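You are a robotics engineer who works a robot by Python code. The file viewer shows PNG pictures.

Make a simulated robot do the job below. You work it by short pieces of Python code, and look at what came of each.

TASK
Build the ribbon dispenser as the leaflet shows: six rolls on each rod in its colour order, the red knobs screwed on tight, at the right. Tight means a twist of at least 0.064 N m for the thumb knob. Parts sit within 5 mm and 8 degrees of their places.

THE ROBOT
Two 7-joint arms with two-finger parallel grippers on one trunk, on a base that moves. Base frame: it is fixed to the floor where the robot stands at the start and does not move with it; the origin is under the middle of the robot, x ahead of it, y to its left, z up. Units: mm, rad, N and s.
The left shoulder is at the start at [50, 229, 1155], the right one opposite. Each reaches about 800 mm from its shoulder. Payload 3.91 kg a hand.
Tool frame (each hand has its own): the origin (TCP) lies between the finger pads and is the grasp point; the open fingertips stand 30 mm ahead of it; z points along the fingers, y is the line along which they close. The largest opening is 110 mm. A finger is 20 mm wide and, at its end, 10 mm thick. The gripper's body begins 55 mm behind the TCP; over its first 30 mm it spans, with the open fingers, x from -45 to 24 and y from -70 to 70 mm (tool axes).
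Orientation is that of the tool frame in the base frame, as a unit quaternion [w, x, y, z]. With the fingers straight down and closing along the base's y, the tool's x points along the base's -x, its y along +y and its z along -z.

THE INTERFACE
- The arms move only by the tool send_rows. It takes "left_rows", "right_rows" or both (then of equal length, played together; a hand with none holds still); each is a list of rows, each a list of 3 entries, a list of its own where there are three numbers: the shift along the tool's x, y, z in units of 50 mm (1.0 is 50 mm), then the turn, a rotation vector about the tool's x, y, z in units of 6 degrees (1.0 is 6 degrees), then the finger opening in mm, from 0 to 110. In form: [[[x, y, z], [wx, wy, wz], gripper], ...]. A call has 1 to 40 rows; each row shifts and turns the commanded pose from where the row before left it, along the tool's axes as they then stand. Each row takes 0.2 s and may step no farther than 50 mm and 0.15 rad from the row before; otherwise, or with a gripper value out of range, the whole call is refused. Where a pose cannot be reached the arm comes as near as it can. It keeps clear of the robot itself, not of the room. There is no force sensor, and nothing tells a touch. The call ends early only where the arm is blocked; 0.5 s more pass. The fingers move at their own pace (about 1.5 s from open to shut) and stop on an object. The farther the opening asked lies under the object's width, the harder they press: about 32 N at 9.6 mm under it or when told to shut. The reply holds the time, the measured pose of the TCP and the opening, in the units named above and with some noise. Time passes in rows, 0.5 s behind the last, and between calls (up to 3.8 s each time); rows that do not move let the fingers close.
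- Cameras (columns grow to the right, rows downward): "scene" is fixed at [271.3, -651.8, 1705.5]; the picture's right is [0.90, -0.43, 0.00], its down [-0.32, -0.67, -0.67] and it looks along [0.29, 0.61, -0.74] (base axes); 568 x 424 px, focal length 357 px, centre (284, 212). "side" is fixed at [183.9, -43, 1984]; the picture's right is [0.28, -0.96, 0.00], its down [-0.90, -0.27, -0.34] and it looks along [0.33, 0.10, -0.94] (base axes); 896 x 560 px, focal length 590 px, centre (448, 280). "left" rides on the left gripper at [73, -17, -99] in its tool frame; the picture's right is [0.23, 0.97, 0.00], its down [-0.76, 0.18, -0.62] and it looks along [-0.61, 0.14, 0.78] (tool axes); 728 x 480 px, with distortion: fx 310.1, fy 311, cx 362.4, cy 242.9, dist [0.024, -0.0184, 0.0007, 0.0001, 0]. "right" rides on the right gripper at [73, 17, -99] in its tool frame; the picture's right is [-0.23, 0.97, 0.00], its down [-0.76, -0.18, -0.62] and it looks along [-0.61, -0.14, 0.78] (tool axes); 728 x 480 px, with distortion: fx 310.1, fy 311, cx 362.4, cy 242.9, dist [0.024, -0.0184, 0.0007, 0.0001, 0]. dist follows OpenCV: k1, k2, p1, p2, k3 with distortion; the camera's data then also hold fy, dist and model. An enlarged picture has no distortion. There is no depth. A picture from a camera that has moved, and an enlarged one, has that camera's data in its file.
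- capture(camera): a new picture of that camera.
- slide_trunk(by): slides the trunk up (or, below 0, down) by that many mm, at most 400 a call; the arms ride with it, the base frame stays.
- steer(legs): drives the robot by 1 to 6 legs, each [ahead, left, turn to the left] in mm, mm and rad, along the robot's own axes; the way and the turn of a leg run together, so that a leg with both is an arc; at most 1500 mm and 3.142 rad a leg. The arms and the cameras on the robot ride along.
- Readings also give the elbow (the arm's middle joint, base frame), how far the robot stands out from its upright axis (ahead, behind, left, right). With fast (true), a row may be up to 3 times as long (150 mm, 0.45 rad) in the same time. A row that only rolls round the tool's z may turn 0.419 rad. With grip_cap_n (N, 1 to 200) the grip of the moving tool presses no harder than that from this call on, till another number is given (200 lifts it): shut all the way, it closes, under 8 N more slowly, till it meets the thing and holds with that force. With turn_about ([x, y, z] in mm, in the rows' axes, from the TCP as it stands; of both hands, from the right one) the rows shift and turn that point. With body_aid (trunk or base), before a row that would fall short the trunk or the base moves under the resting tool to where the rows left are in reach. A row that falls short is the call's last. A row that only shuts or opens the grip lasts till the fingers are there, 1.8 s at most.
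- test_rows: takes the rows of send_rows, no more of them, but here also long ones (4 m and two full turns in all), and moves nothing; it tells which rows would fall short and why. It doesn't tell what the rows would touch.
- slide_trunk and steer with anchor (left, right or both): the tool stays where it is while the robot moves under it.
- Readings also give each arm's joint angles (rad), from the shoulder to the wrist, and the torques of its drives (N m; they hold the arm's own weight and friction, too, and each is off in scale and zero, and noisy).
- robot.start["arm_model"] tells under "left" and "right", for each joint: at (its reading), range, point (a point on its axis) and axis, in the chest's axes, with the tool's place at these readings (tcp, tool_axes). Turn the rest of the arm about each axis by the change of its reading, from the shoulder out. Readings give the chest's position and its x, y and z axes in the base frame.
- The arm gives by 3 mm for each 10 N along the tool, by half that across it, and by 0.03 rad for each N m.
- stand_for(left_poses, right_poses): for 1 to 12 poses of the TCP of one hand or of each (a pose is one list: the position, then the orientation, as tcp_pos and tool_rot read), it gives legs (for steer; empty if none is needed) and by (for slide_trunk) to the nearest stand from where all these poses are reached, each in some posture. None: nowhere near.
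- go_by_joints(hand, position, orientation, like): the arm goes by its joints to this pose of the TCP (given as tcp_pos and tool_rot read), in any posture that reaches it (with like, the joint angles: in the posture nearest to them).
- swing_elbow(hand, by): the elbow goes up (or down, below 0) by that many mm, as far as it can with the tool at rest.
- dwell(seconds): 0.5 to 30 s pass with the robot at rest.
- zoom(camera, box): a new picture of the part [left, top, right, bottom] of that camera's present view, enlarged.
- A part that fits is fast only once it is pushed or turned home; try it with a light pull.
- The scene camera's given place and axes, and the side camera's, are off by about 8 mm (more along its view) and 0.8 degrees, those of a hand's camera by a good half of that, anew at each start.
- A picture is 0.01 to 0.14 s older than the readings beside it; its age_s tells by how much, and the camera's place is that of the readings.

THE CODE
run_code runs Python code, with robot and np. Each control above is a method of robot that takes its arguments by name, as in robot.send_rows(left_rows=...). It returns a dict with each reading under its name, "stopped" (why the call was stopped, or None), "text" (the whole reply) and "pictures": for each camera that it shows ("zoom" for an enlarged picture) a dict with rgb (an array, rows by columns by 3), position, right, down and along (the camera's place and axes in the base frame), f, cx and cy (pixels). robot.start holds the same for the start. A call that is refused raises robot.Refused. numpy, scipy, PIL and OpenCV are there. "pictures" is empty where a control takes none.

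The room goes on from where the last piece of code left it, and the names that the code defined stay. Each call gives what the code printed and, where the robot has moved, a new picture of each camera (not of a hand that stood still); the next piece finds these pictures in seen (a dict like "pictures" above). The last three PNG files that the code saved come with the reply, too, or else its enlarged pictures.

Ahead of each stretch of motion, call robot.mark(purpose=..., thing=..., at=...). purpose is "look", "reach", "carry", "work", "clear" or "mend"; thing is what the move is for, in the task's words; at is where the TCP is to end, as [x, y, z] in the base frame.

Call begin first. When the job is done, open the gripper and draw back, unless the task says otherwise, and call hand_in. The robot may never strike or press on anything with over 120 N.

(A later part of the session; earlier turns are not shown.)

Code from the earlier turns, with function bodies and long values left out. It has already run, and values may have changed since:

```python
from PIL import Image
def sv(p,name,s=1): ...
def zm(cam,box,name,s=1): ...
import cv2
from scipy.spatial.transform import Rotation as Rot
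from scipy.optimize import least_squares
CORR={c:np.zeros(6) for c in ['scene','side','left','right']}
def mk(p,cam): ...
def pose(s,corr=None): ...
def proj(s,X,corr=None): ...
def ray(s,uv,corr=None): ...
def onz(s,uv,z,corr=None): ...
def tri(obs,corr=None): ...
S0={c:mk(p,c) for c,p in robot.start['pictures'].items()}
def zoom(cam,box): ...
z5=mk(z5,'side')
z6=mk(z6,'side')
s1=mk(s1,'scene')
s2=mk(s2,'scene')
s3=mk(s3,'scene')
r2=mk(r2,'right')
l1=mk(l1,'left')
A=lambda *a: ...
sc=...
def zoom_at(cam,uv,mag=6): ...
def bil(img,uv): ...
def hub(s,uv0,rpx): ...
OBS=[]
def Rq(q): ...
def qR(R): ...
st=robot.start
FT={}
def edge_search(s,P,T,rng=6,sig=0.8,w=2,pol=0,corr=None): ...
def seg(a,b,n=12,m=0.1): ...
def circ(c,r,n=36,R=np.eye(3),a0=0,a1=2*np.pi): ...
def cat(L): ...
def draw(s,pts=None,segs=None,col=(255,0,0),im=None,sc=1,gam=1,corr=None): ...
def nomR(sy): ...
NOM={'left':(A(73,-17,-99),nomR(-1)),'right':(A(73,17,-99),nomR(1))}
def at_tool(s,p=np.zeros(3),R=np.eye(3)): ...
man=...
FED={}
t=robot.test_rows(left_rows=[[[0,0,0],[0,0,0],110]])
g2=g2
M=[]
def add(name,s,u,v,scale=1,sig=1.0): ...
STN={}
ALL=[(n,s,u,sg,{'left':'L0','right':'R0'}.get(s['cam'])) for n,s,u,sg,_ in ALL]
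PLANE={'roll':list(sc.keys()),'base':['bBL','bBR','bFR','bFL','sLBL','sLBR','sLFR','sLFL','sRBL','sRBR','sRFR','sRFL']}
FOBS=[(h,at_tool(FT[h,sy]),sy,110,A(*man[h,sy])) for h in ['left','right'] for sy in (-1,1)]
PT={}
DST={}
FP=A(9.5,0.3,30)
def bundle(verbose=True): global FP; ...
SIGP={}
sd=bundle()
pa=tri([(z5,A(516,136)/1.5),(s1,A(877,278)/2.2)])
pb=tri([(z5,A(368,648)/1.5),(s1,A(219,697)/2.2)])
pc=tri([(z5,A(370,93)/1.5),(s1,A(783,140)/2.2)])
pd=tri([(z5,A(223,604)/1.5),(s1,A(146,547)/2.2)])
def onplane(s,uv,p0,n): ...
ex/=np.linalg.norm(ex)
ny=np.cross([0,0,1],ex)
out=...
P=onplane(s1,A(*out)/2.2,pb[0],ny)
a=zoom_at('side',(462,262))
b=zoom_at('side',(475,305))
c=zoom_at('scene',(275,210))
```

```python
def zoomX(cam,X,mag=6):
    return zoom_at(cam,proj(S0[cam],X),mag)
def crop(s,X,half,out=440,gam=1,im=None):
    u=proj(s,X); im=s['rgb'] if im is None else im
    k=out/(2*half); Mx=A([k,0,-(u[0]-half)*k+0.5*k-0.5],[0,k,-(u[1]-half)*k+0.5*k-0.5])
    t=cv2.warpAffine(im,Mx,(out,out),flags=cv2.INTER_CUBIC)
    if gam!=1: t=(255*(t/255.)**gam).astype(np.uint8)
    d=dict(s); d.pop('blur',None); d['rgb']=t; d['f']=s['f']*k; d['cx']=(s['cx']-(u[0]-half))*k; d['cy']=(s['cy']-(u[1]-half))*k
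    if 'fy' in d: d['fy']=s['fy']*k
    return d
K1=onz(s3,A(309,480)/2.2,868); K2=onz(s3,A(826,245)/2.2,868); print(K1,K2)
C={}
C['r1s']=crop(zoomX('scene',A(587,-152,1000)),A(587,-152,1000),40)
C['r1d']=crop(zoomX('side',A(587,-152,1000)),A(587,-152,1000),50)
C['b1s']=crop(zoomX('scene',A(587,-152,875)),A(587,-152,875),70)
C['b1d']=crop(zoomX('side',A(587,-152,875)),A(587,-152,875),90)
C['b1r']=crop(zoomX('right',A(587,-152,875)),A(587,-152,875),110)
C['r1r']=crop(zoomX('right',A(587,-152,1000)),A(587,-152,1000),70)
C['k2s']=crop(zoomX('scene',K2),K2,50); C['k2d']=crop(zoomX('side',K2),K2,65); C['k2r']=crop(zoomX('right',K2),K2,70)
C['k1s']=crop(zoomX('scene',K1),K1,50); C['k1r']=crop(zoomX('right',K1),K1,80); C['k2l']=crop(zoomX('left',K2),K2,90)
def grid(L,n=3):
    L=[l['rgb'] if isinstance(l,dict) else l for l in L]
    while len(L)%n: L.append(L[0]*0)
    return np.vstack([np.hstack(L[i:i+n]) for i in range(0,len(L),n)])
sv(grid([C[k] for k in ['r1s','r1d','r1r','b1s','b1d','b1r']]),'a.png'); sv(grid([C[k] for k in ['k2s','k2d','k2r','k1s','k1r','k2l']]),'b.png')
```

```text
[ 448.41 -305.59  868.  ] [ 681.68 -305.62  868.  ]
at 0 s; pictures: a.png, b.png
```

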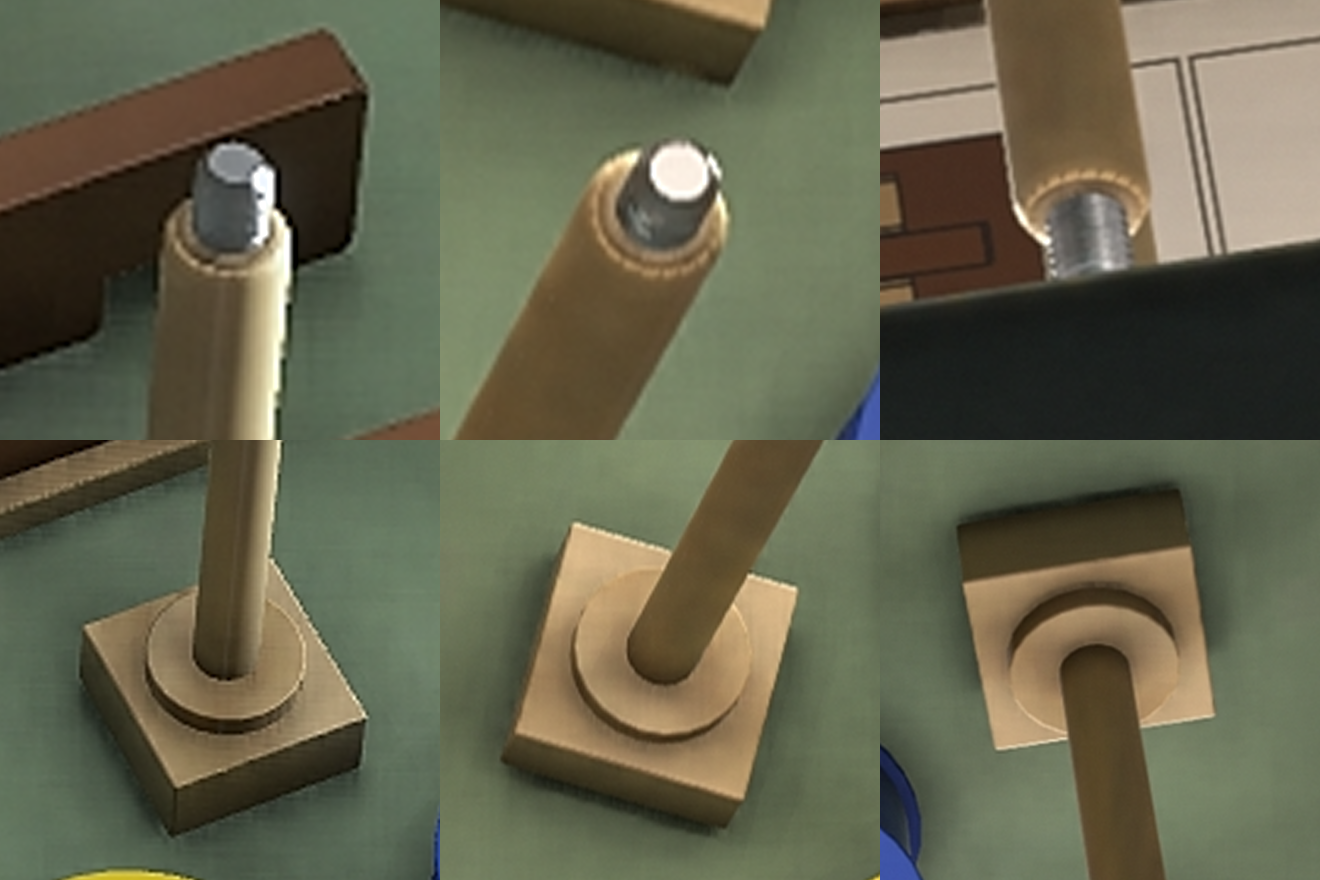

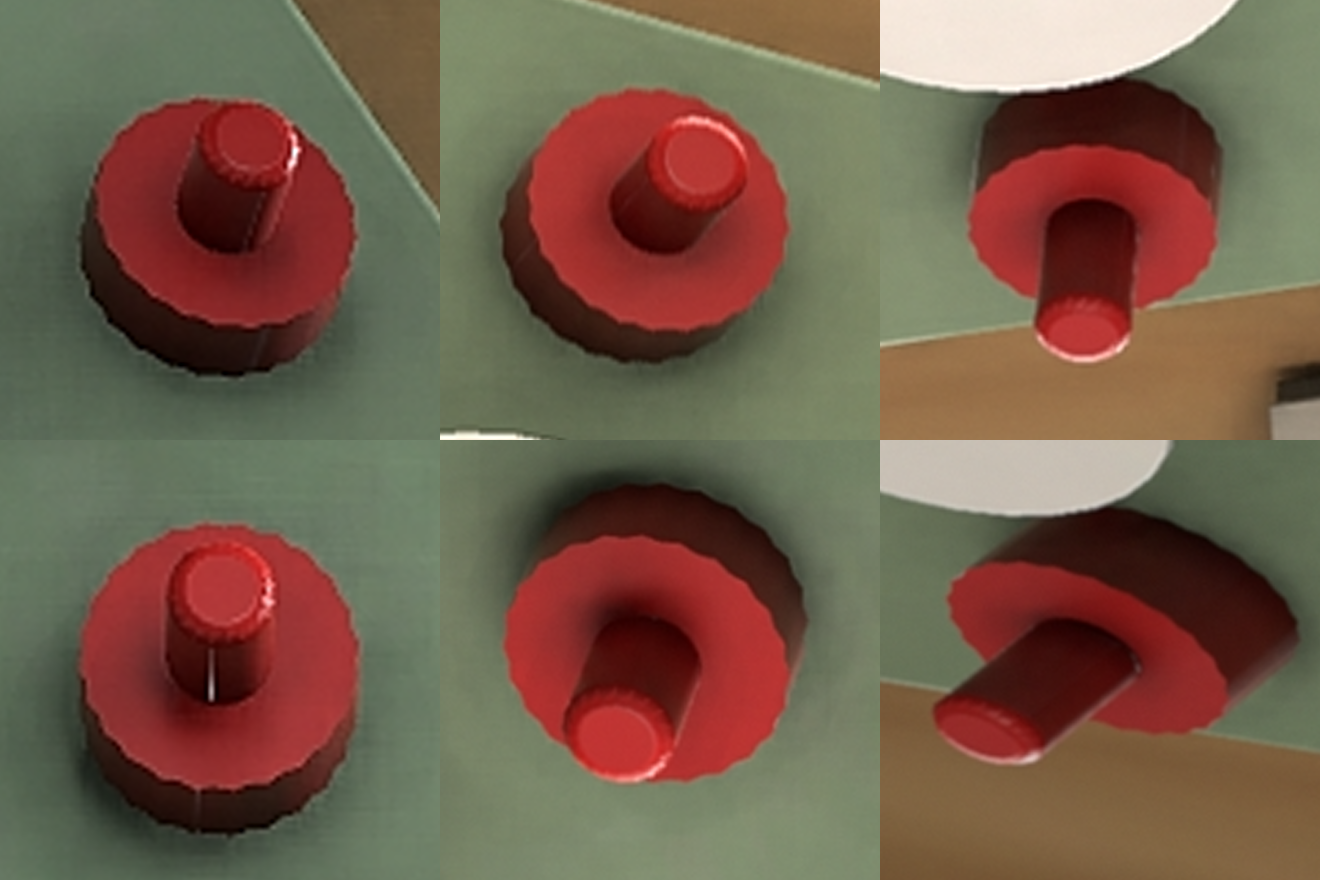

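```python
def stn_pose(k): 
    d=DST.get(k,np.zeros(6)); return STN[k][0]+d[:3],Rot.from_rotvec(d[3:]).as_matrix()@STN[k][1]
for k in C:
    if C[k]['cam'] in('left','right'): C[k]=at_tool(C[k],*stn_pose('L0' if C[k]['cam']=='left' else 'R0'))
def T(*a): return tri([(C[a[i]],A(*a[i+1])) for i in range(0,len(a),2)])
def mm(k,X,px): s=C[k]; R,p=pose(s); return px*np.linalg.norm(X-p)/s['f']*(((X-p)@R[:,2])/np.linalg.norm(X-p))
X=T('r1s',(231,163),'r1d',(238,172)); print('stud top',X, 'stud d',mm('r1s',X[0],84),'rod d',mm('r1s',X[0],130),'top d',mm('r1s',X[0],47))
print('shoulder',T('r1s',(228,232),'r1d',(218,213),'r1r',(202,212)))
X=T('b1s',(226,214),'b1d',(222,211),'b1r',(214,231)); print('collar',X,mm('b1s',X[0],158))
print('block top FR',T('b1s',(176,347),'b1d',(304,360),'b1r',(85,141)),'bottom',T('b1s',(174,393),'b1d',(286,388),'b1r',(78,86)))
print('block top BR',T('b1s',(366,276),'b1d',(357,150),'b1r',(117,309)),'FL',T('b1s',(83,187),'b1d',(77,291),'b1r',(311,107)))
print('k2 pin',T('k2s',(247,138),'k2d',(258,158),'k2r',(203,334))); X=T('k2s',(226,212),'k2d',(218,209),'k2r',(213,230)); print('k2 body',X,mm('k2r',X[0],248),mm('k2r',X[0],92))
print('k1 pin',T('k1s',(221,148),'k1r',(178,300)),'body',T('k1s',(220,215),'k1r',(208,218)))
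# bar outline on its right face
for nm,pts in [('bar2',[(134,550),(137,608),(200,588),(200,567),(243,553),(244,571),(779,381),(779,362),(819,350),(819,366),(877,348),(885,286)])]:
    e=PT['bar2B']-PT['bar2F']; e[2]=0; e/=np.linalg.norm(e); n=np.cross([0,0,1],e); print(np.degrees(np.arctan2(e[1],e[0])))
    P=onplane(s2,A(*pts)/2.2,PT['bar2F']-n*4,n)
    for o,p in zip(pts,P): print(o,p,round((p-P[0])@e,1))
print('bar w',np.linalg.norm(onz(mk(b,'side'),A(1214,57)/1.5,881.5)-onz(mk(b,'side'),A(1247,64)/1.5,881.5)))
print('panel w',np.linalg.norm(onz(mk(b,'side'),A(692,119)/1.5,975.5)-onz(mk(b,'side'),A(731,129)/1.5,975.5)))
y=[o for o in OBS if o[0]=='yellow']
for n,s,u in y[:2]:
    X=PT['yellow']; im=draw(s,pts=np.vstack([circ(X,28,60)[0],circ(X-A(0,0,20),28,60)[0],circ(X,6,20)[0]]))
    sv(crop(s,X,130,700,im=im),s['cam']+'.png')
```

```text
stud top (array([ 587.88, -151.77, 1006.31]), [0.24, 0.24]) stud d 6.431885663744049 rod d 9.954108765318173 top d 3.5987931689996464
shoulder (array([ 587.91, -152.16,  998.48]), [0.22, 0.28, 0.23])
collar (array([ 587.99, -151.95,  876.11]), [0.15, 0.09, 0.18]) 23.418295350614983
block top FR (array([ 571.89, -167.16,  871.57]), [0.04, 0.27, 0.24]) bottom (array([ 571.98, -167.09,  859.03]), [0.32, 0.26, 0.16])
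block top BR (array([ 603.11, -168.  ,  871.67]), [0.07, 0.09, 0.15]) FL (array([ 572.89, -135.8 ,  871.67]), [0.34, 0.22, 0.26])
k2 pin (array([ 682.6 , -304.92,  882.1 ]), [0.23, 0.28, 0.11])
k2 body (array([ 682.7 , -305.17,  868.13]), [0.03, 0.03, 0.04]) 25.562073763878214 9.482704783374176
k1 pin (array([ 448.52, -305.23,  882.16]), [0.03, 0.03]) body (array([ 448.51, -305.21,  867.98]), [0.12, 0.12])
-1.7296658551055173
(134, 550) [470.41 -98.42 882.18] 0.0
(137, 608) [470.18 -98.42 859.85] -0.2
(200, 588) [485.46 -98.88 858.93] 15.1
(200, 567) [485.71 -98.89 867.  ] 15.3
(243, 553) [496.17 -99.2  866.52] 25.8
(244, 571) [496.25 -99.2  859.45] 25.8
(779, 381) [ 632.56 -103.32  859.36] 162.2
(779, 362) [ 631.99 -103.3   866.96] 161.7
(819, 350) [ 642.61 -103.62  866.1 ] 172.3
(819, 366) [ 643.14 -103.64  859.68] 172.8
(877, 348) [ 658.72 -104.11  858.62] 188.4
(885, 286) [ 658.64 -104.11  882.19] 188.3
bar w 7.564257321868896
panel w 8.292296593632361
at 0 s; pictures: scene.png, side.png
```

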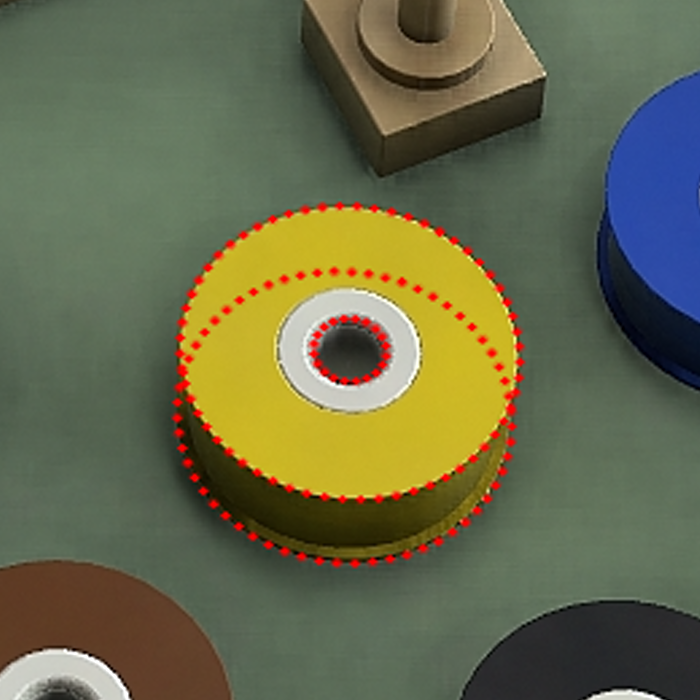

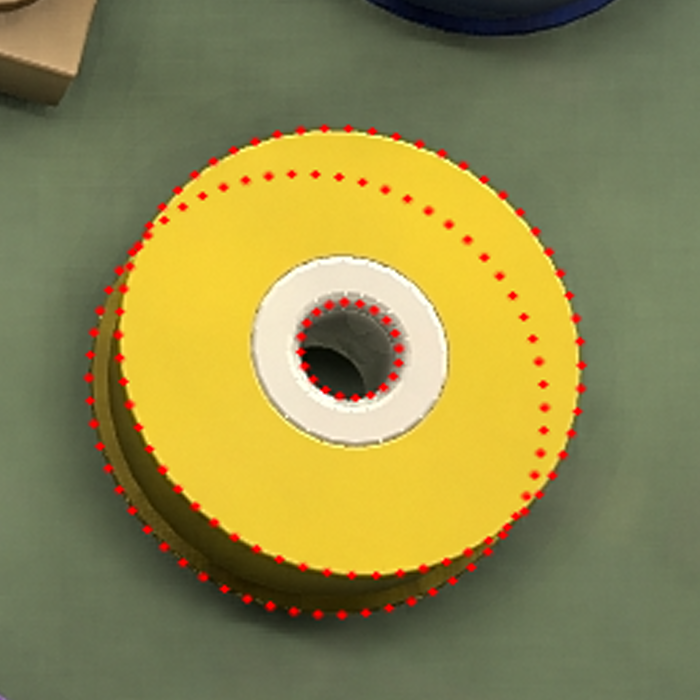

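```python
def Rz(a): return Rot.from_euler('z',a,degrees=True).as_matrix()
def Ry(a): return Rot.from_euler('y',a,degrees=True).as_matrix()
def Rx(a): return Rot.from_euler('x',a,degrees=True).as_matrix()
R0=np.diag([-1.,1,-1])
def P7(p,R): return [float(v) for v in p]+qR(R)
print(robot.stand_for(left_poses=[P7([799,497,985],Rz(90)@R0)])['text'])
print(robot.stand_for(left_poses=[P7([799,497,985],Rz(90)@R0),P7([565,-97,890],R0),P7([725,577,950],R0)])['text'])
print(robot.stand_for(left_poses=[P7([799,497,985],Rz(-90)@R0),P7([565,-97,890],R0),P7([725,577,950],R0)])['text'])
print(robot.stand_for(right_poses=[P7([672,-154,1040],R0),P7([683,-305,890],R0),P7([455,-444,890],R0)])['text'])
fa=mk(zm('side',[200,340,600,560],'a.png',1.5),'side'); fb=mk(zm('scene',[60,220,340,424],'b.png',2.2),'scene')
Image.open('b.png').point(lambda v:int(255*(v/255)**0.55)).save('b.png'); Image.open('a.png').point(lambda v:int(255*(v/255)**0.6)).save('a.png')
print('table edge',onz(S0['side'],A([152,282],[415,355],[896,505],[250,87]),843))
```

```text
legs: [[75.0, 375.0, 0.0], [0.0, 0.0, -1.047]]
by: 0.0
legs: [[75.0, 225.0, 0.0], [0.0, 0.0, -1.047]]
by: 0.0
legs: [[75.0, 225.0, 0.0], [0.0, 0.0, -1.047]]
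by: 0.0
legs: [[75.0, 0.0, 0.0], [0.0, 0.0, 0.524]]
by: 0.0
table edge [[ 418.99  656.44  843.  ]
 [ 421.     87.91  843.  ]
 [ 395.08 -833.    843.  ]
 [ 928.81  649.5   843.  ]]
at 0 s; pictures: scene, side, b.png, a.png
```

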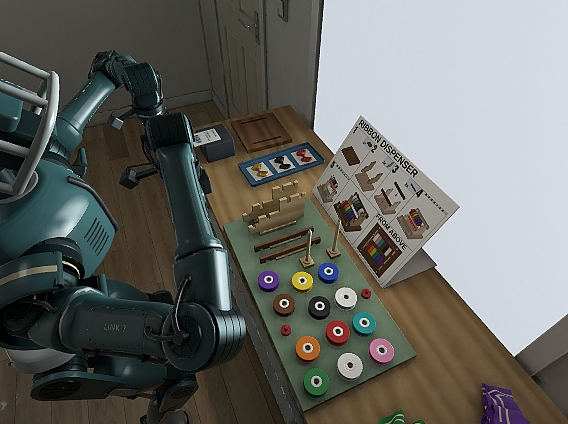

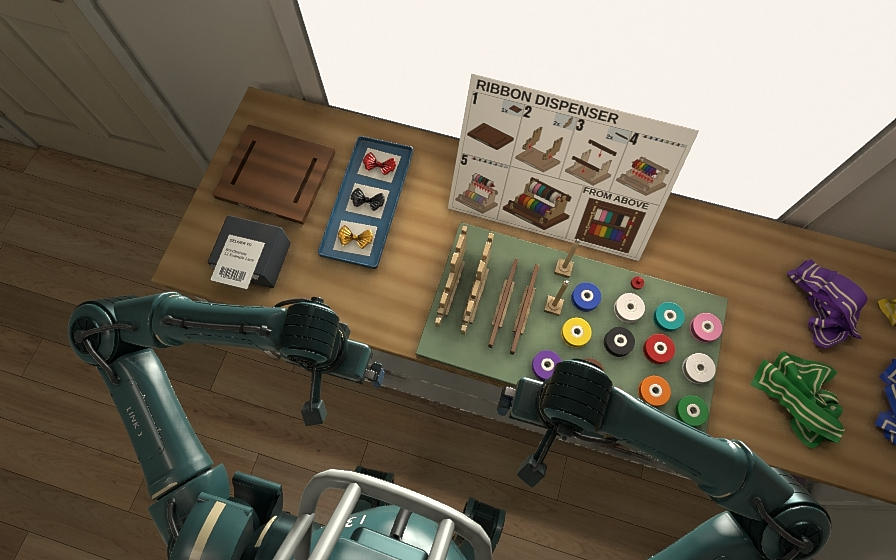

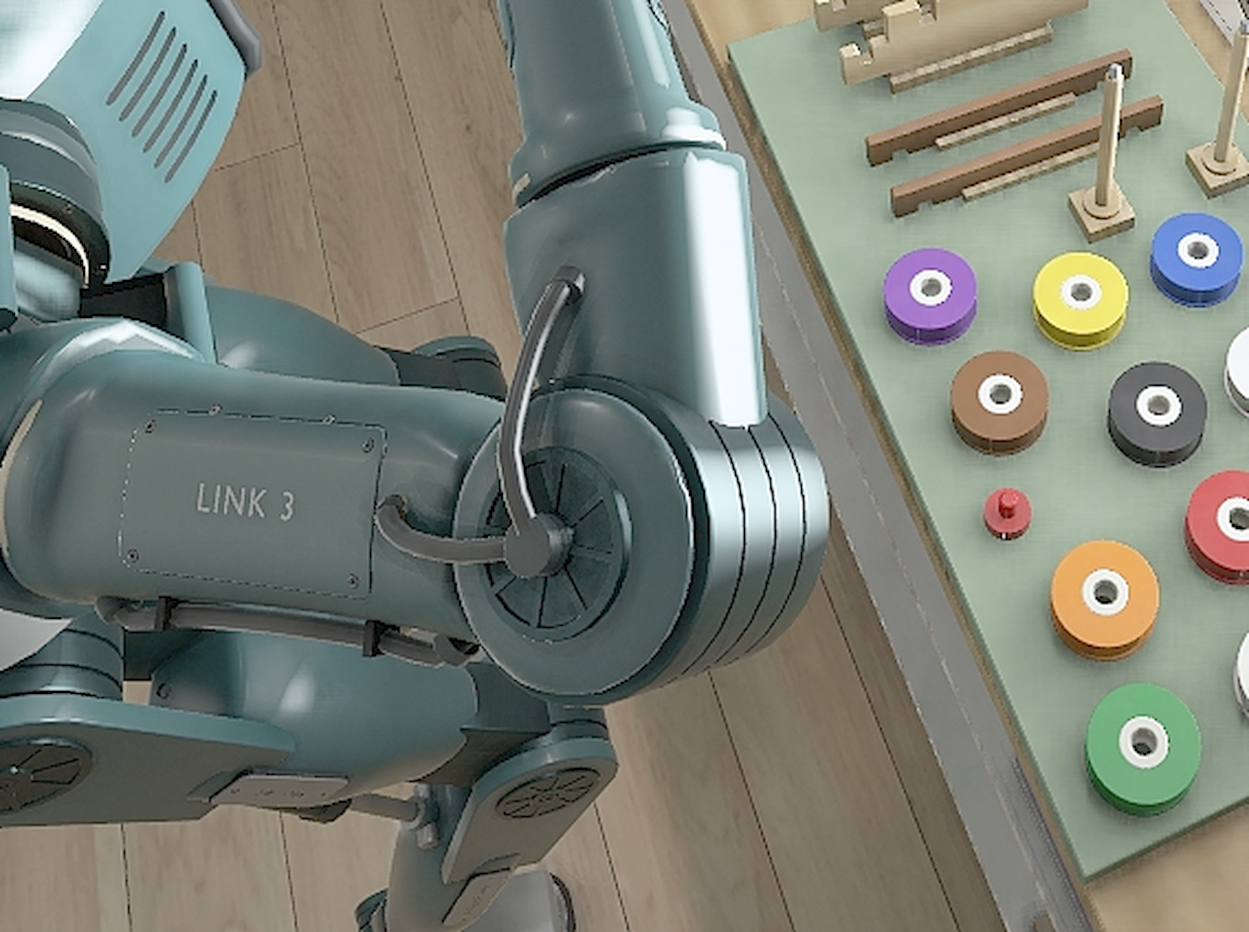

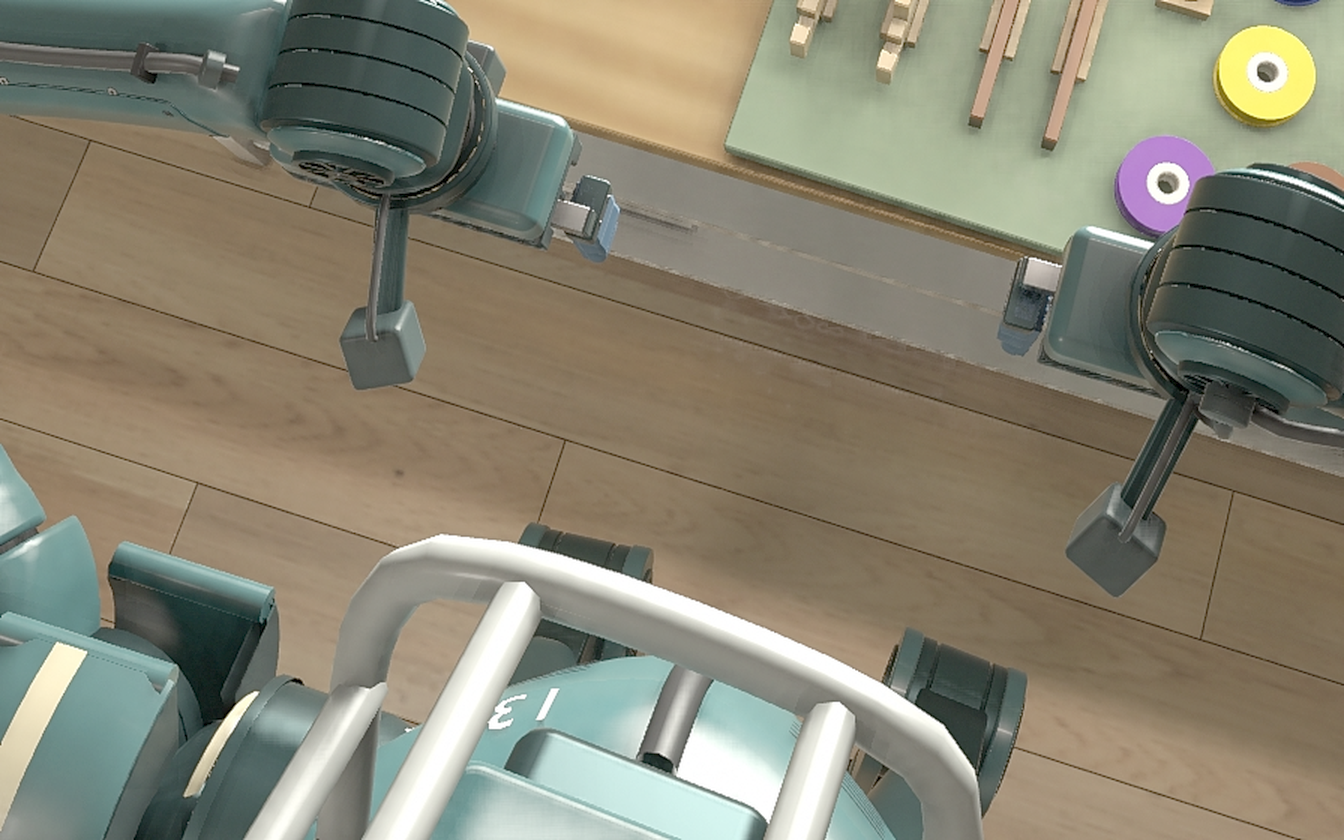

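```python
print('knee',tri([(fa,A(1022,672)/1.5),(fb,A(616,770)/2.2)]), tri([(fa,A(1000,770)/1.5),(fb,A(545,790)/2.2)]))
for z in (400,500,600): print(z,onz(fa,A([905,630],[1025,672],[530,524],[650,548])/1.5,z).tolist())
print('cab floor line',onz(fa,A([640,265],[1000,372],[1300,462])/1.5,0), onz(fb,A([830,520],[1000,925])/2.2,0))
def rows_to(p0,R0_,pts,grip):
    out=[]; p,R=np.array(p0,float),R0_
    for i,(q,Q) in enumerate(pts):
        g=grip[i] if hasattr(grip,'__len__') else grip
        out.append([(R.T@(q-p)/50).tolist(),(Rot.from_matrix(R.T@Q).as_rotvec()/np.radians(6)).tolist(),float(g)]); p,R=np.array(q,float),Q
    return out
pL,RL=STN['L0']
for z in (965,890,1040):
  for x in (620,630,640,650,655,660):
    t=robot.test_rows(left_rows=rows_to(pL,RL,[(A(x,229,z+100),R0),(A(x,229,z),R0)] if False else [(A(x,229,z),R0)],110))
    if 'every' not in t['text']: print(z,x,t['text']); break
```

```text
knee (array([ 192.5 , -187.26,  442.19]), [1.34, 1.34]) (array([ 134.43, -185.21,  457.4 ]), [7.89, 7.89])
400 [[198.48481091895113, -99.03215437000324, 400.0], [194.64111859011774, -192.9970729732133, 400.0], [193.28190946540835, 197.14263016148746, 400.0], [201.8135838950562, 103.41570801238493, 400.0]]
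500 [[197.73714562332464, -95.8320172472898, 500.0], [194.13520973804026, -183.8868310355341, 500.0], [192.86149069315962, 181.71428288650142, 500.0], [200.85654900185597, 93.88249630628559, 500.0]]
600 [[196.98948032769815, -92.63188012457636, 600.0], [193.6293008859628, -174.77658909785492, 600.0], [192.4410719209109, 166.28593561151536, 600.0], [199.8995141086557, 84.34928460018625, 600.0]]
cab floor line [[ 459.78  233.32    0.  ]
 [ 456.77 -139.27    0.  ]
 [ 453.58 -439.6     0.  ]] [[ 448.58  123.73    0.  ]
 [ 447.85 -313.45    0.  ]]
890 660 left hand would fall short: row 1 (row 1: the arm is stretched; short by 5.0 mm and 0.0 rad; the last pose is in reach with the trunk moved by -50.0 mm; with body_aid the robot looks for a place from which the rows are in reach)
1040 660 left hand would fall short: row 1 (row 1: the arm is stretched; short by 5.0 mm and 0.0 rad; the last pose is in reach with the trunk moved by 50.0 mm; with body_aid the robot looks for a place from which the rows are in reach)
at 0 s; pictures: scene, side
```

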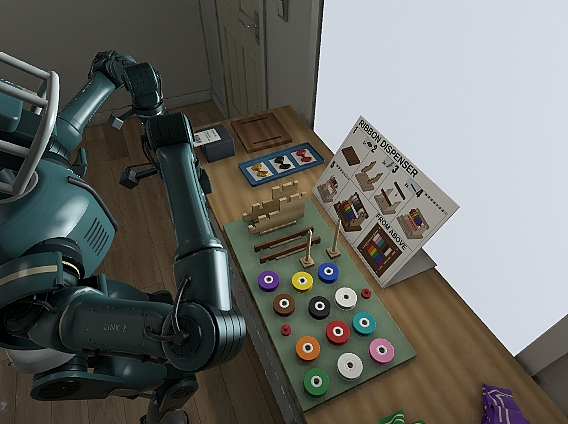

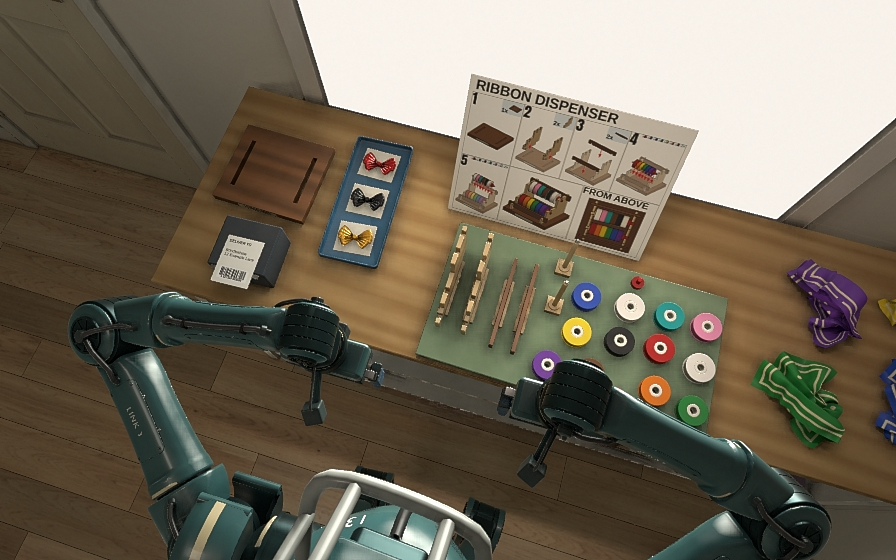

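```python
s=FED['right'][1,'w']
pts=A([1081,76],[1108,69],[1135,66],[1160,76],[1200,114],[1240,150],[1302,151],[1340,183],[1390,235],[1440,270])-A(728,0)
for x in (9.5,6): print(x,onplane(s,pts,A(x,0,0),A(1,0,0))[:,1:].round(1).tolist())
s=FED['left'][-1,'w']
pts=A([453,68],[428,65],[395,58],[370,75],[345,110],[322,140],[260,141],[225,180],[185,232],[130,280],[62,352],[120,352],[165,372],[175,405])
for x in (9.5,6): print(x,onplane(s,pts,A(x,0,0),A(1,0,0))[:,1:].round(1).tolist())
STORE={}
tg={'pan1':A(520,25,910),'pan2':A(620,25,940),'barF':A(500,-75,875),'barB':A(630,-75,875),'rod1':A(588,-152,940),'rod2':A(672,-154,940),'slotL':A(727,576,859),'slotR':A(723,429,859),'base':A(725,500,859),'k1':A(448,-305,868),'k2':A(682,-305,868),'white1':A(624,-297,878),'white2':A(540,-447,878)}
for k,X in tg.items():
    for cam in ('side','scene'): STORE[k,cam]=zoomX(cam,X)
print('leaflet',tri([(S0['side'],A(697,130)),(S0['scene'],A(460,207))]),tri([(S0['side'],A(640,260)),(S0['scene'],A(380,290))]),tri([(S0['side'],A(472,74)),(S0['scene'],A(361,115))]),tri([(S0['side'],A(449,209)),(S0['scene'],A(312,191))]))
print('printer',tri([(S0['side'],A(288,233)),(g2,A(496,307)/2.2)]),tri([(S0['side'],A(226,216)),(g2,A(408,183)/2.2)]))
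print('rail',tri([(mk(b,'side'),A(1214,271)/1.5),(s2,A(735,390)/2.2)]), tri([(mk(b,'side'),A(1027,216)/1.5),(s2,A(639,272)/2.2)]),tri([(mk(b,'side'),A(909,614)/1.5),(s2,A(258,406)/2.2)]))
sv(STORE['slotL','side'],'a.png',1.5); sv(STORE['slotR','side'],'b.png',1.5); sv(STORE['base','scene'],'c.png',2.2)
```

```text
9.5 [[55.6, 30.8], [59.3, 31.1], [62.5, 30.3], [64.0, 25.9], [63.9, 14.0], [64.0, 4.2], [69.2, 1.5], [69.1, -5.9], [68.2, -16.0], [68.8, -22.3]]
6 [[58.2, 37.8], [62.1, 38.2], [65.5, 37.3], [67.0, 32.7], [66.9, 20.1], [67.0, 9.7], [72.5, 6.8], [72.4, -1.0], [71.5, -11.6], [72.1, -18.2]]
9.5 [[-55.6, 30.8], [-58.9, 30.1], [-63.6, 30.1], [-64.8, 23.3], [-64.1, 12.4], [-63.8, 4.0], [-69.8, 1.0], [-69.5, -8.4], [-68.6, -19.0], [-69.3, -27.9], [-69.1, -38.7], [-65.1, -37.6], [-60.6, -39.1], [-58.0, -42.7]]
6 [[-57.6, 38.0], [-61.1, 37.2], [-66.0, 37.2], [-67.3, 30.1], [-66.6, 18.5], [-66.3, 9.7], [-72.6, 6.5], [-72.2, -3.4], [-71.3, -14.5], [-72.0, -23.9], [-71.9, -35.3], [-67.6, -34.1], [-62.9, -35.7], [-60.1, -39.5]]
leaflet (array([ 894.25, -304.72, 1098.58]), [0.04, 0.04]) (array([ 736.46, -304.62,  847.19]), [4.96, 4.96]) (array([ 896.79,  109.54, 1105.88]), [0.17, 0.17]) (array([747.67, 110.52, 848.1 ]), [0.99, 0.99])
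printer (array([571.72, 390.2 , 930.6 ]), [2.93, 2.93]) (array([577.3 , 532.53, 911.88]), [0.89, 0.89])
rail (array([ 614.75, -108.91,  870.53]), [2.31, 2.31]) (array([614.82, -65.23, 866.95]), [0.11, 0.11]) (array([516.82, -62.31, 866.09]), [0.48, 0.48])
at 0 s; pictures: a.png, b.png, c.png
```

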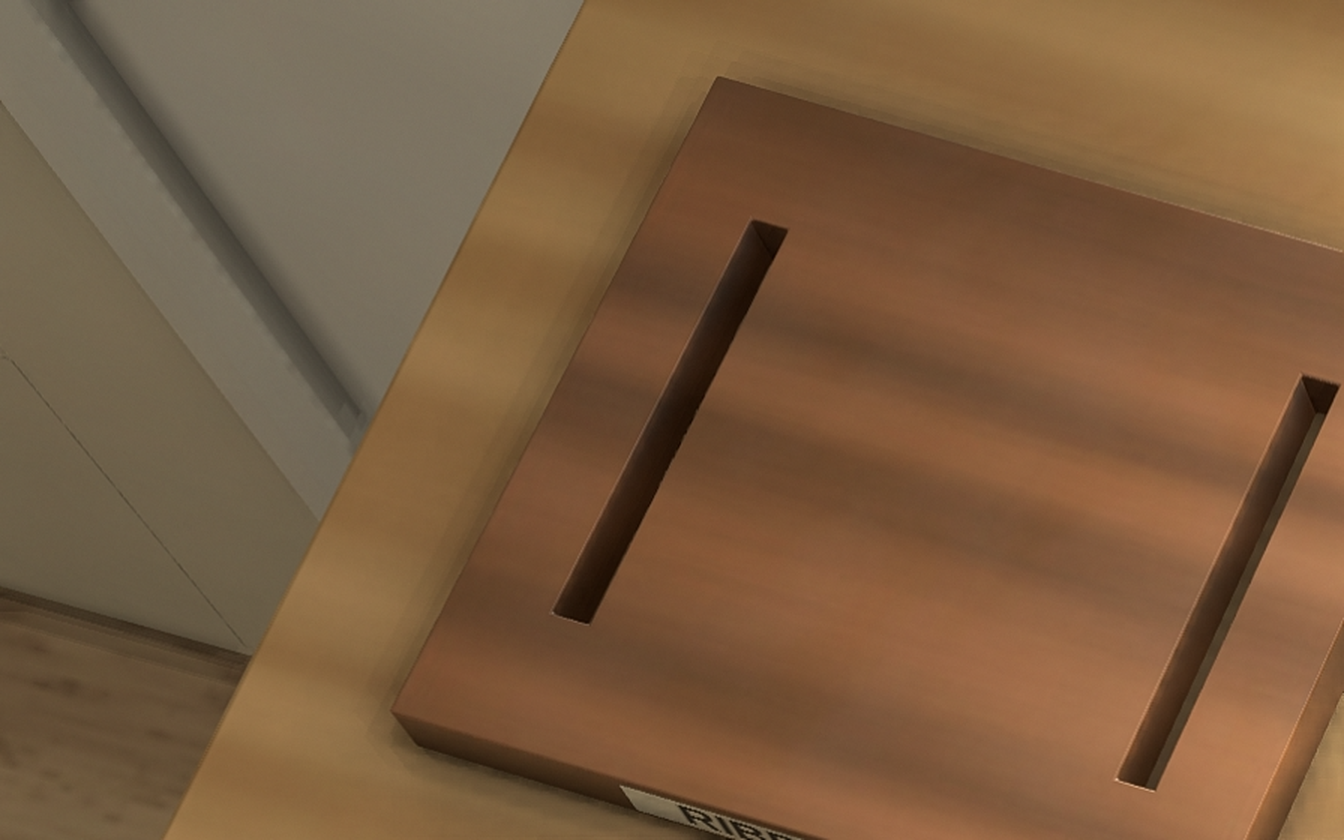

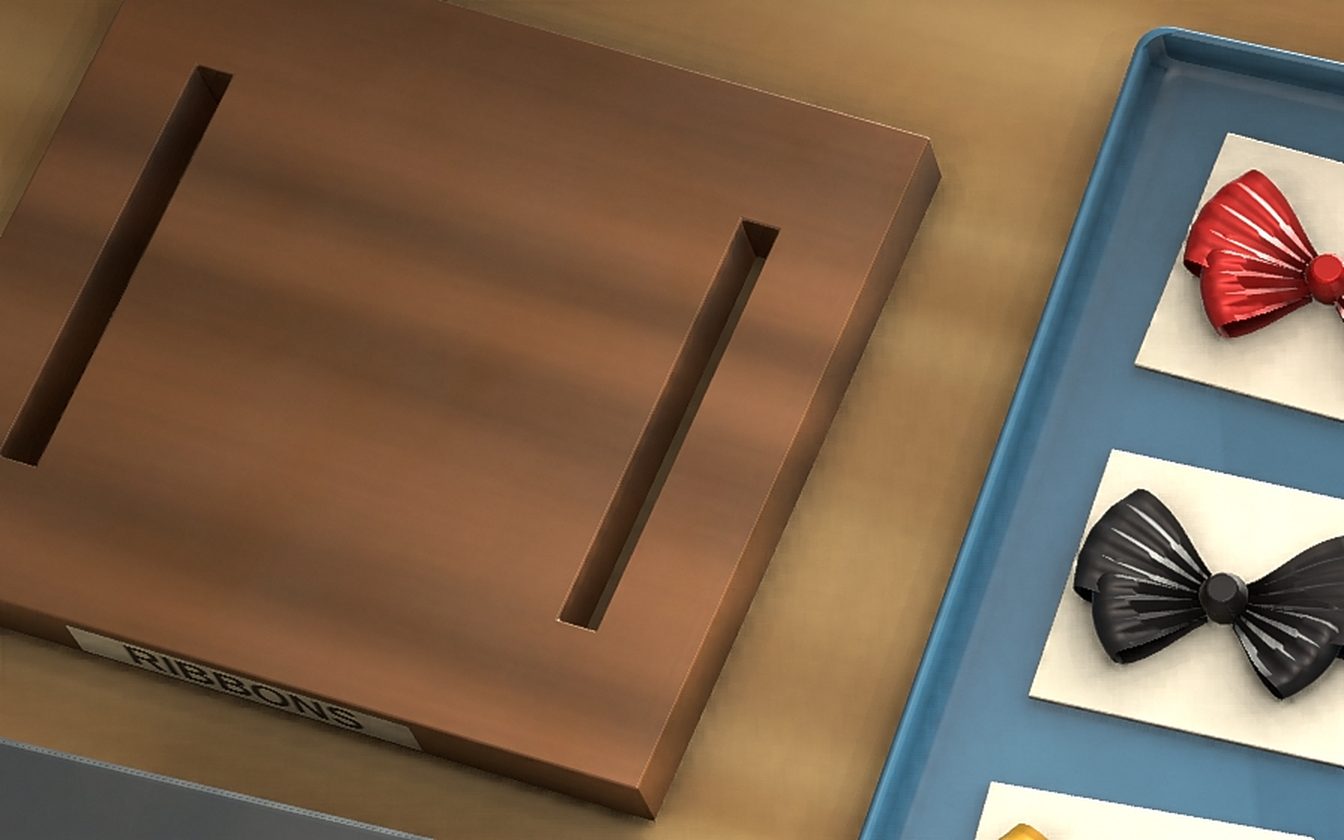

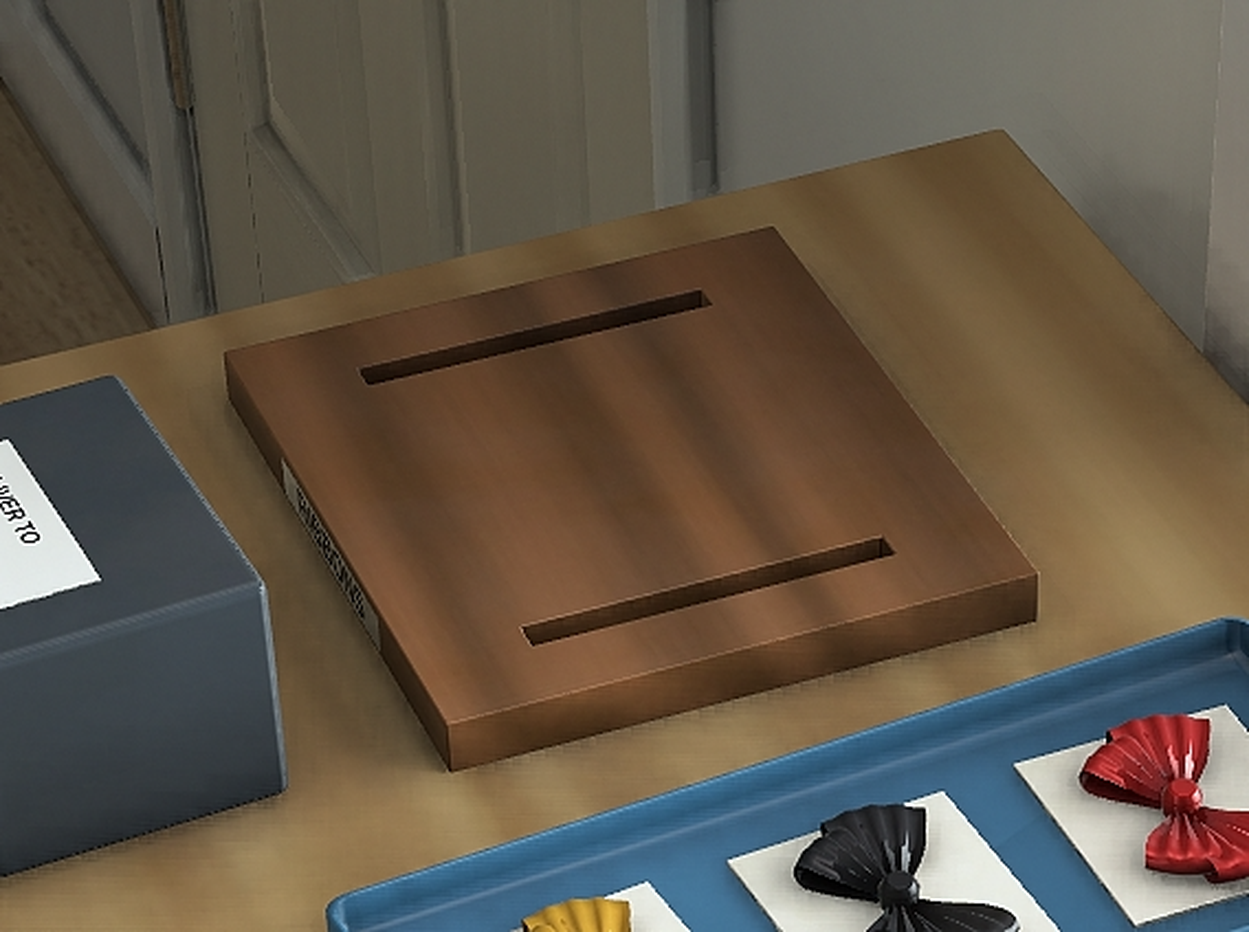

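```python
def occluded(P,cam_p,boxes):
    # boxes: (p,R,lo,hi)
    out=np.zeros(len(P),bool)
    for p,R,lo,hi in boxes:
        o=(P-p)@R; d=(cam_p-p)@R-o
        with np.errstate(divide='ignore',invalid='ignore'):
            t0=(lo-o)/d; t1=(hi-o)/d
        tn=np.minimum(t0,t1).max(1); tf=np.maximum(t0,t1).min(1); out|=(tf>np.maximum(tn,0))&(tn<1)
    return out
def segs2pts(segs,step=3,m=1.5):
    L=[]
    for a,b in segs:
        l=np.linalg.norm(np.array(b,float)-a); L.append(seg(a,b,max(2,int((l-2*m)/step)+1),min(m/l,0.35)))
    return L
def seg_fixed(segs,ns,m=1.5):
    L=[seg(a,b,n,min(m/np.linalg.norm(np.array(b,float)-a),0.35)) for (a,b),n in zip(segs,ns)]; return cat(L)
# models: dims -> (segs, boxes)
DIM={'base':dict(L=188.,W=208.,H=16.3,sl=116.,sw=10.,sp=147.),
     'panel':dict(L=178.,t=8.8,tab=115.,td=15.5,h1=30.,h2=55.5,h3=101.,u2=31.5,u3=97.2,n1=15.1,n2=58.9,n3=124.9,n4=162.7,wb=9.3,wr=11.2,d1=18.3,d2=37.,d3=82.5,d4=87.3),
     'bar':dict(L=188.,t=7.8,H=23.,sp=147.,nw=10.3,nd=7.6)}
def m_base(d):
    L,W,H=d['L']/2,d['W']/2,d['H']; S=[]
    def rect(x0,x1,y0,y1,z): c=[A(x0,y0,z),A(x1,y0,z),A(x1,y1,z),A(x0,y1,z)]; return [(c[i],c[(i+1)%4]) for i in range(4)]
    S=rect(-L,L,-W,W,0)
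    for s in(-1,1): S+=rect(-d['sl']/2,d['sl']/2,s*d['sp']/2-d['sw']/2,s*d['sp']/2+d['sw']/2,0)
    S+=rect(-L,L,-W,W,-H)
    return S,[(A(-L,-W,-H),A(L,W,0))]
def pan_outline(d):
    L=d['L']; c=L/2; T=d['tab']/2; o=[(0,0),(0,d['h1'])]
    def n(u,w,dd,h): return [(u-w/2,h),(u-w/2,dd),(u+w/2,dd),(u+w/2,h)]
    o+=n(d['n1'],d['wb'],d['d1'],d['h1'])+[(d['u2'],d['h1']),(d['u2'],d['h2'])]+n(d['n2'],d['wr'],d['d2'],d['h2'])+[(d['u3'],d['h2']),(d['u3'],d['h3'])]+n(d['n3'],d['wr'],d['d3'],d['h3'])+n(d['n4'],d['wb'],d['d4'],d['h3'])+[(L,d['h3']),(L,0),(c+T,0),(c+T,-d['td']),(c-T,-d['td']),(c-T,0)]
    return np.array(o)-A(c,0)
def extrude(o,t):
    S=[]
    for y in(-t/2,t/2): S+=[(A(o[i][0],y,o[i][1]),A(o[(i+1)%len(o)][0],y,o[(i+1)%len(o)][1])) for i in range(len(o))]
    xs=sorted(set(o[:,0])); B=[]
    for x0,x1 in zip(xs[:-1],xs[1:]):
        xm=(x0+x1)/2; zs=[o[i][1] for i in range(len(o)) if (o[i][0]-xm)*(o[(i+1)%len(o)][0]-xm)<0]
        if x1-x0>0.7: B.append((A(x0,-t/2,min(zs)),A(x1,t/2,max(zs))))
    return S,B
def m_panel(d): return extrude(pan_outline(d),d['t'])
def m_bar(d):
    L=d['L']/2; a=d['sp']/2-d['nw']/2; b=d['sp']/2+d['nw']/2; n=d['nd']
    return extrude(A((-L,0),(-L,d['H']),(L,d['H']),(L,0),(b,0),(b,n),(a,n),(a,0),(-a,0),(-a,n),(-b,n),(-b,0)),d['t'])
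MOD={'base':m_base,'panel':m_panel,'bar':m_bar}
OBJ={'base':('base',A(724.9,502.2,859.4),Rz(-1.9)),'pan1':('panel',A(569.2,55.4,874.5),Rz(-1.5)),'pan2':('panel',A(567.5,3.9,874.5),Rz(-1.45)),
     'bar1':('bar',A(565.6,-53.6,859),Rz(-1.55)),'bar2':('bar',A(564.7,-97.3,859),Rz(-1.7))}
def obj_boxes(kind,p,R,grow=-0.25): return [(p,R,lo-grow,hi+grow) for lo,hi in MOD[kind](DIM[kind])[1]]
def hand_boxes(p,R,op):
    B=[(p,R,A(-47,-72,-200),A(26,72,-54)),(p,R,A(-46,-46,-260),A(46,46,-120))]
    for s in(-1,1):
        for lo,hi in [(A(-11,op/2-1,-56),A(11,op/2+11,31.5)),(A(-11,op/2,-56),A(11,op/2+17,6)),(A(-17,op/2-2,-56),A(19,op/2+17,-36))]:
            a,b=lo*A(1,s,1),hi*A(1,s,1); B.append((p,R,np.minimum(a,b),np.maximum(a,b)))
    return B
def fit(kind,p,R,shots,free=(0,1,2,5),dims=(),occ=(),rng=(5,3,2),prior=(3,3,3,.03,.03,.03),minw=8,step=3,show=None,use=None,sig=0.8):
    d0=dict(DIM[kind]); S,_=MOD[kind](d0); ns=[len(l[0]) for l in segs2pts(S,step)]; sid=np.repeat(np.arange(len(S)),ns)
    free=list(free); x=np.zeros(len(free)+len(dims))
    def un(x):
        v=np.zeros(6); v[free]=x[:len(free)]; d=dict(d0)
        for i,k in enumerate(dims): d[k]=d0[k]+x[len(free)+i]
        return p+v[:3],Rot.from_rotvec(v[3:]).as_matrix()@R,d,v
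    def pts(x):
        q,Q,d,_=un(x); P,T_=seg_fixed(MOD[kind](d)[0],ns); return P@Q.T+q,T_@Q.T
    for r in rng:
        P,T_=pts(x); q,Q,d,_=un(x); own=[(q,Q,lo+0.15,hi-0.15) for lo,hi in MOD[kind](d)[1]]; ms=[]
        for s in shots:
            Rc,pc=pose(s); vis=~occluded(P,pc,own+list(occ))&((P-pc)@Rc[:,2]>20)
            if use is not None: vis&=use(s,(P-q)@Q,sid)
            u,n,w=edge_search(s,P,T_,r,sig=sig); k=vis&(w>minw); ms.append((s,k,u[k],n[k]))
        def f(x):
            P,_=pts(x); v=un(x)[3]
            return np.concatenate([((proj(s,P[k])-u)*n).sum(1) for s,k,u,n in ms]+[v/np.array(prior),x[len(free):]/1.0])
        o=least_squares(f,x,loss='cauchy',f_scale=max(0.6,r/4),x_scale='jac'); x=o.x
    q,Q,d,v=un(x); P,_=pts(x)
    res=[((proj(s,P[k])-u)*n).sum(1) for s,k,u,n in ms]
    info=dict(n=[len(e) for e in res],mad=[round(float(np.median(np.abs(e))),2) if len(e) else None for e in res],ms=ms,P=P)
    return q,Q,d,info
def ypr(R): return Rot.from_matrix(R).as_euler('ZYX',degrees=True)
def showfit(info,i,sc=1.5,gam=0.7):
    s,k,u,n=info['ms'][i]; im=draw(s,pts=u,col=(0,255,0),sc=sc,gam=gam); return draw(s,pts=info['P'][k],im=im,sc=sc)
q,Q,d,inf=fit(*OBJ['base'],[STORE[k,c] for k in('slotL','slotR') for c in('side','scene')],dims=['L','W','H','sl','sw','sp'],rng=(4,3,2),minw=5); print(q,ypr(Q),d,inf['n'],inf['mad']); DIM['base']=d; OBJ['base']=('base',q,Q)
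sv(showfit(inf,2),'a.png')
rails=[(A(566,y,859),Rz(-1.5),A(-59,-12.5,0),A(59,12.5,8.5)) for y in(55.4,3.9)]+[(A(565,y,859),Rz(-1.5),A(-50,-12,0),A(50,12,8.5)) for y in(-53.6,-97.3)]
sh=[STORE[k,c] for k in('pan1','pan2') for c in('side','scene')]
q,Q,d,inf=fit(*OBJ['pan2'],sh,free=(0,1,2,3,5),dims=[k for k in DIM['panel'] if k!='td'],occ=rails); print(q,ypr(Q),{k:round(v,2) for k,v in d.items()},inf['n'],inf['mad']); DIM['panel']=d; OBJ['pan2']=('panel',q,Q)
sv(showfit(inf,1,2.2),'b.png'); sv(showfit(inf,2),'c.png')
q,Q,d,inf=fit(*OBJ['pan1'],sh,free=(0,1,2,3,5),occ=rails+obj_boxes(*OBJ['pan2'],0.5)); print(q,ypr(Q),inf['n'],inf['mad']); OBJ['pan1']=('panel',q,Q)
sh=[STORE[k,c] for k in('barF','barB') for c in('side','scene')]+[at_tool(r2,*stn_pose('R0'))]
for b_ in('bar2','bar1'):
    q,Q,d,inf=fit(*OBJ[b_],sh,free=(0,1,2,3,5),dims=list(DIM['bar']),occ=rails); print(q,ypr(Q),{k:round(v,2) for k,v in d.items()},inf['n'],inf['mad']); OBJ[b_]=('bar',q,Q); DIM['bar']=d
```

```text
[725.05 502.59 858.91] [-1.89  0.    0.  ] {'L': np.float64(187.86821427577138), 'W': np.float64(208.50164861119316), 'H': np.float64(17.33019882965506), 'sl': np.float64(116.3522517005859), 'sw': np.float64(9.979007134525549), 'sp': np.float64(147.08987147427672)} [365, 544, 457, 544] [0.23, 0.24, 0.23, 0.24]
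[567.43   3.93 874.46] [-1.67  0.    0.02] {'L': np.float64(178.09), 't': np.float64(8.76), 'tab': np.float64(114.45), 'td': 15.5, 'h1': np.float64(29.43), 'h2': np.float64(55.25), 'h3': np.float64(101.04), 'u2': np.float64(31.74), 'u3': np.float64(97.43), 'n1': np.float64(15.28), 'n2': np.float64(59.18), 'n3': np.float64(124.86), 'n4': np.float64(162.55), 'wb': np.float64(9.91), 'wr': np.float64(11.72), 'd1': np.float64(17.48), 'd2': np.float64(36.28), 'd3': np.float64(82.01), 'd4': np.float64(87.02)} [178, 263, 180, 266] [0.29, 0.21, 0.32, 0.2]
[568.85  55.58 874.5 ] [-1.7  -0.   -0.02] [157, 238, 187, 233] [0.27, 0.23, 0.18, 0.25]
[564.41 -97.79 858.71] [-1.69 -0.02 -0.54] {'L': np.float64(188.73), 't': np.float64(7.46), 'H': np.float64(23.34), 'sp': np.float64(147.04), 'nw': np.float64(10.64), 'nd': np.float64(7.77)} [118, 141, 109, 164, 152] [0.29, 0.32, 0.27, 0.34, 0.27]
[565.76 -53.64 858.35] [-1.65  0.01  0.33] {'L': np.float64(188.79), 't': np.float64(7.56), 'H': np.float64(23.7), 'sp': np.float64(147.12), 'nw': np.float64(10.5), 'nd': np.float64(8.02)} [129, 163, 139, 139, 174] [0.21, 0.2, 0.22, 0.2, 0.49]
at 0 s; pictures: a.png, b.png, c.png
```

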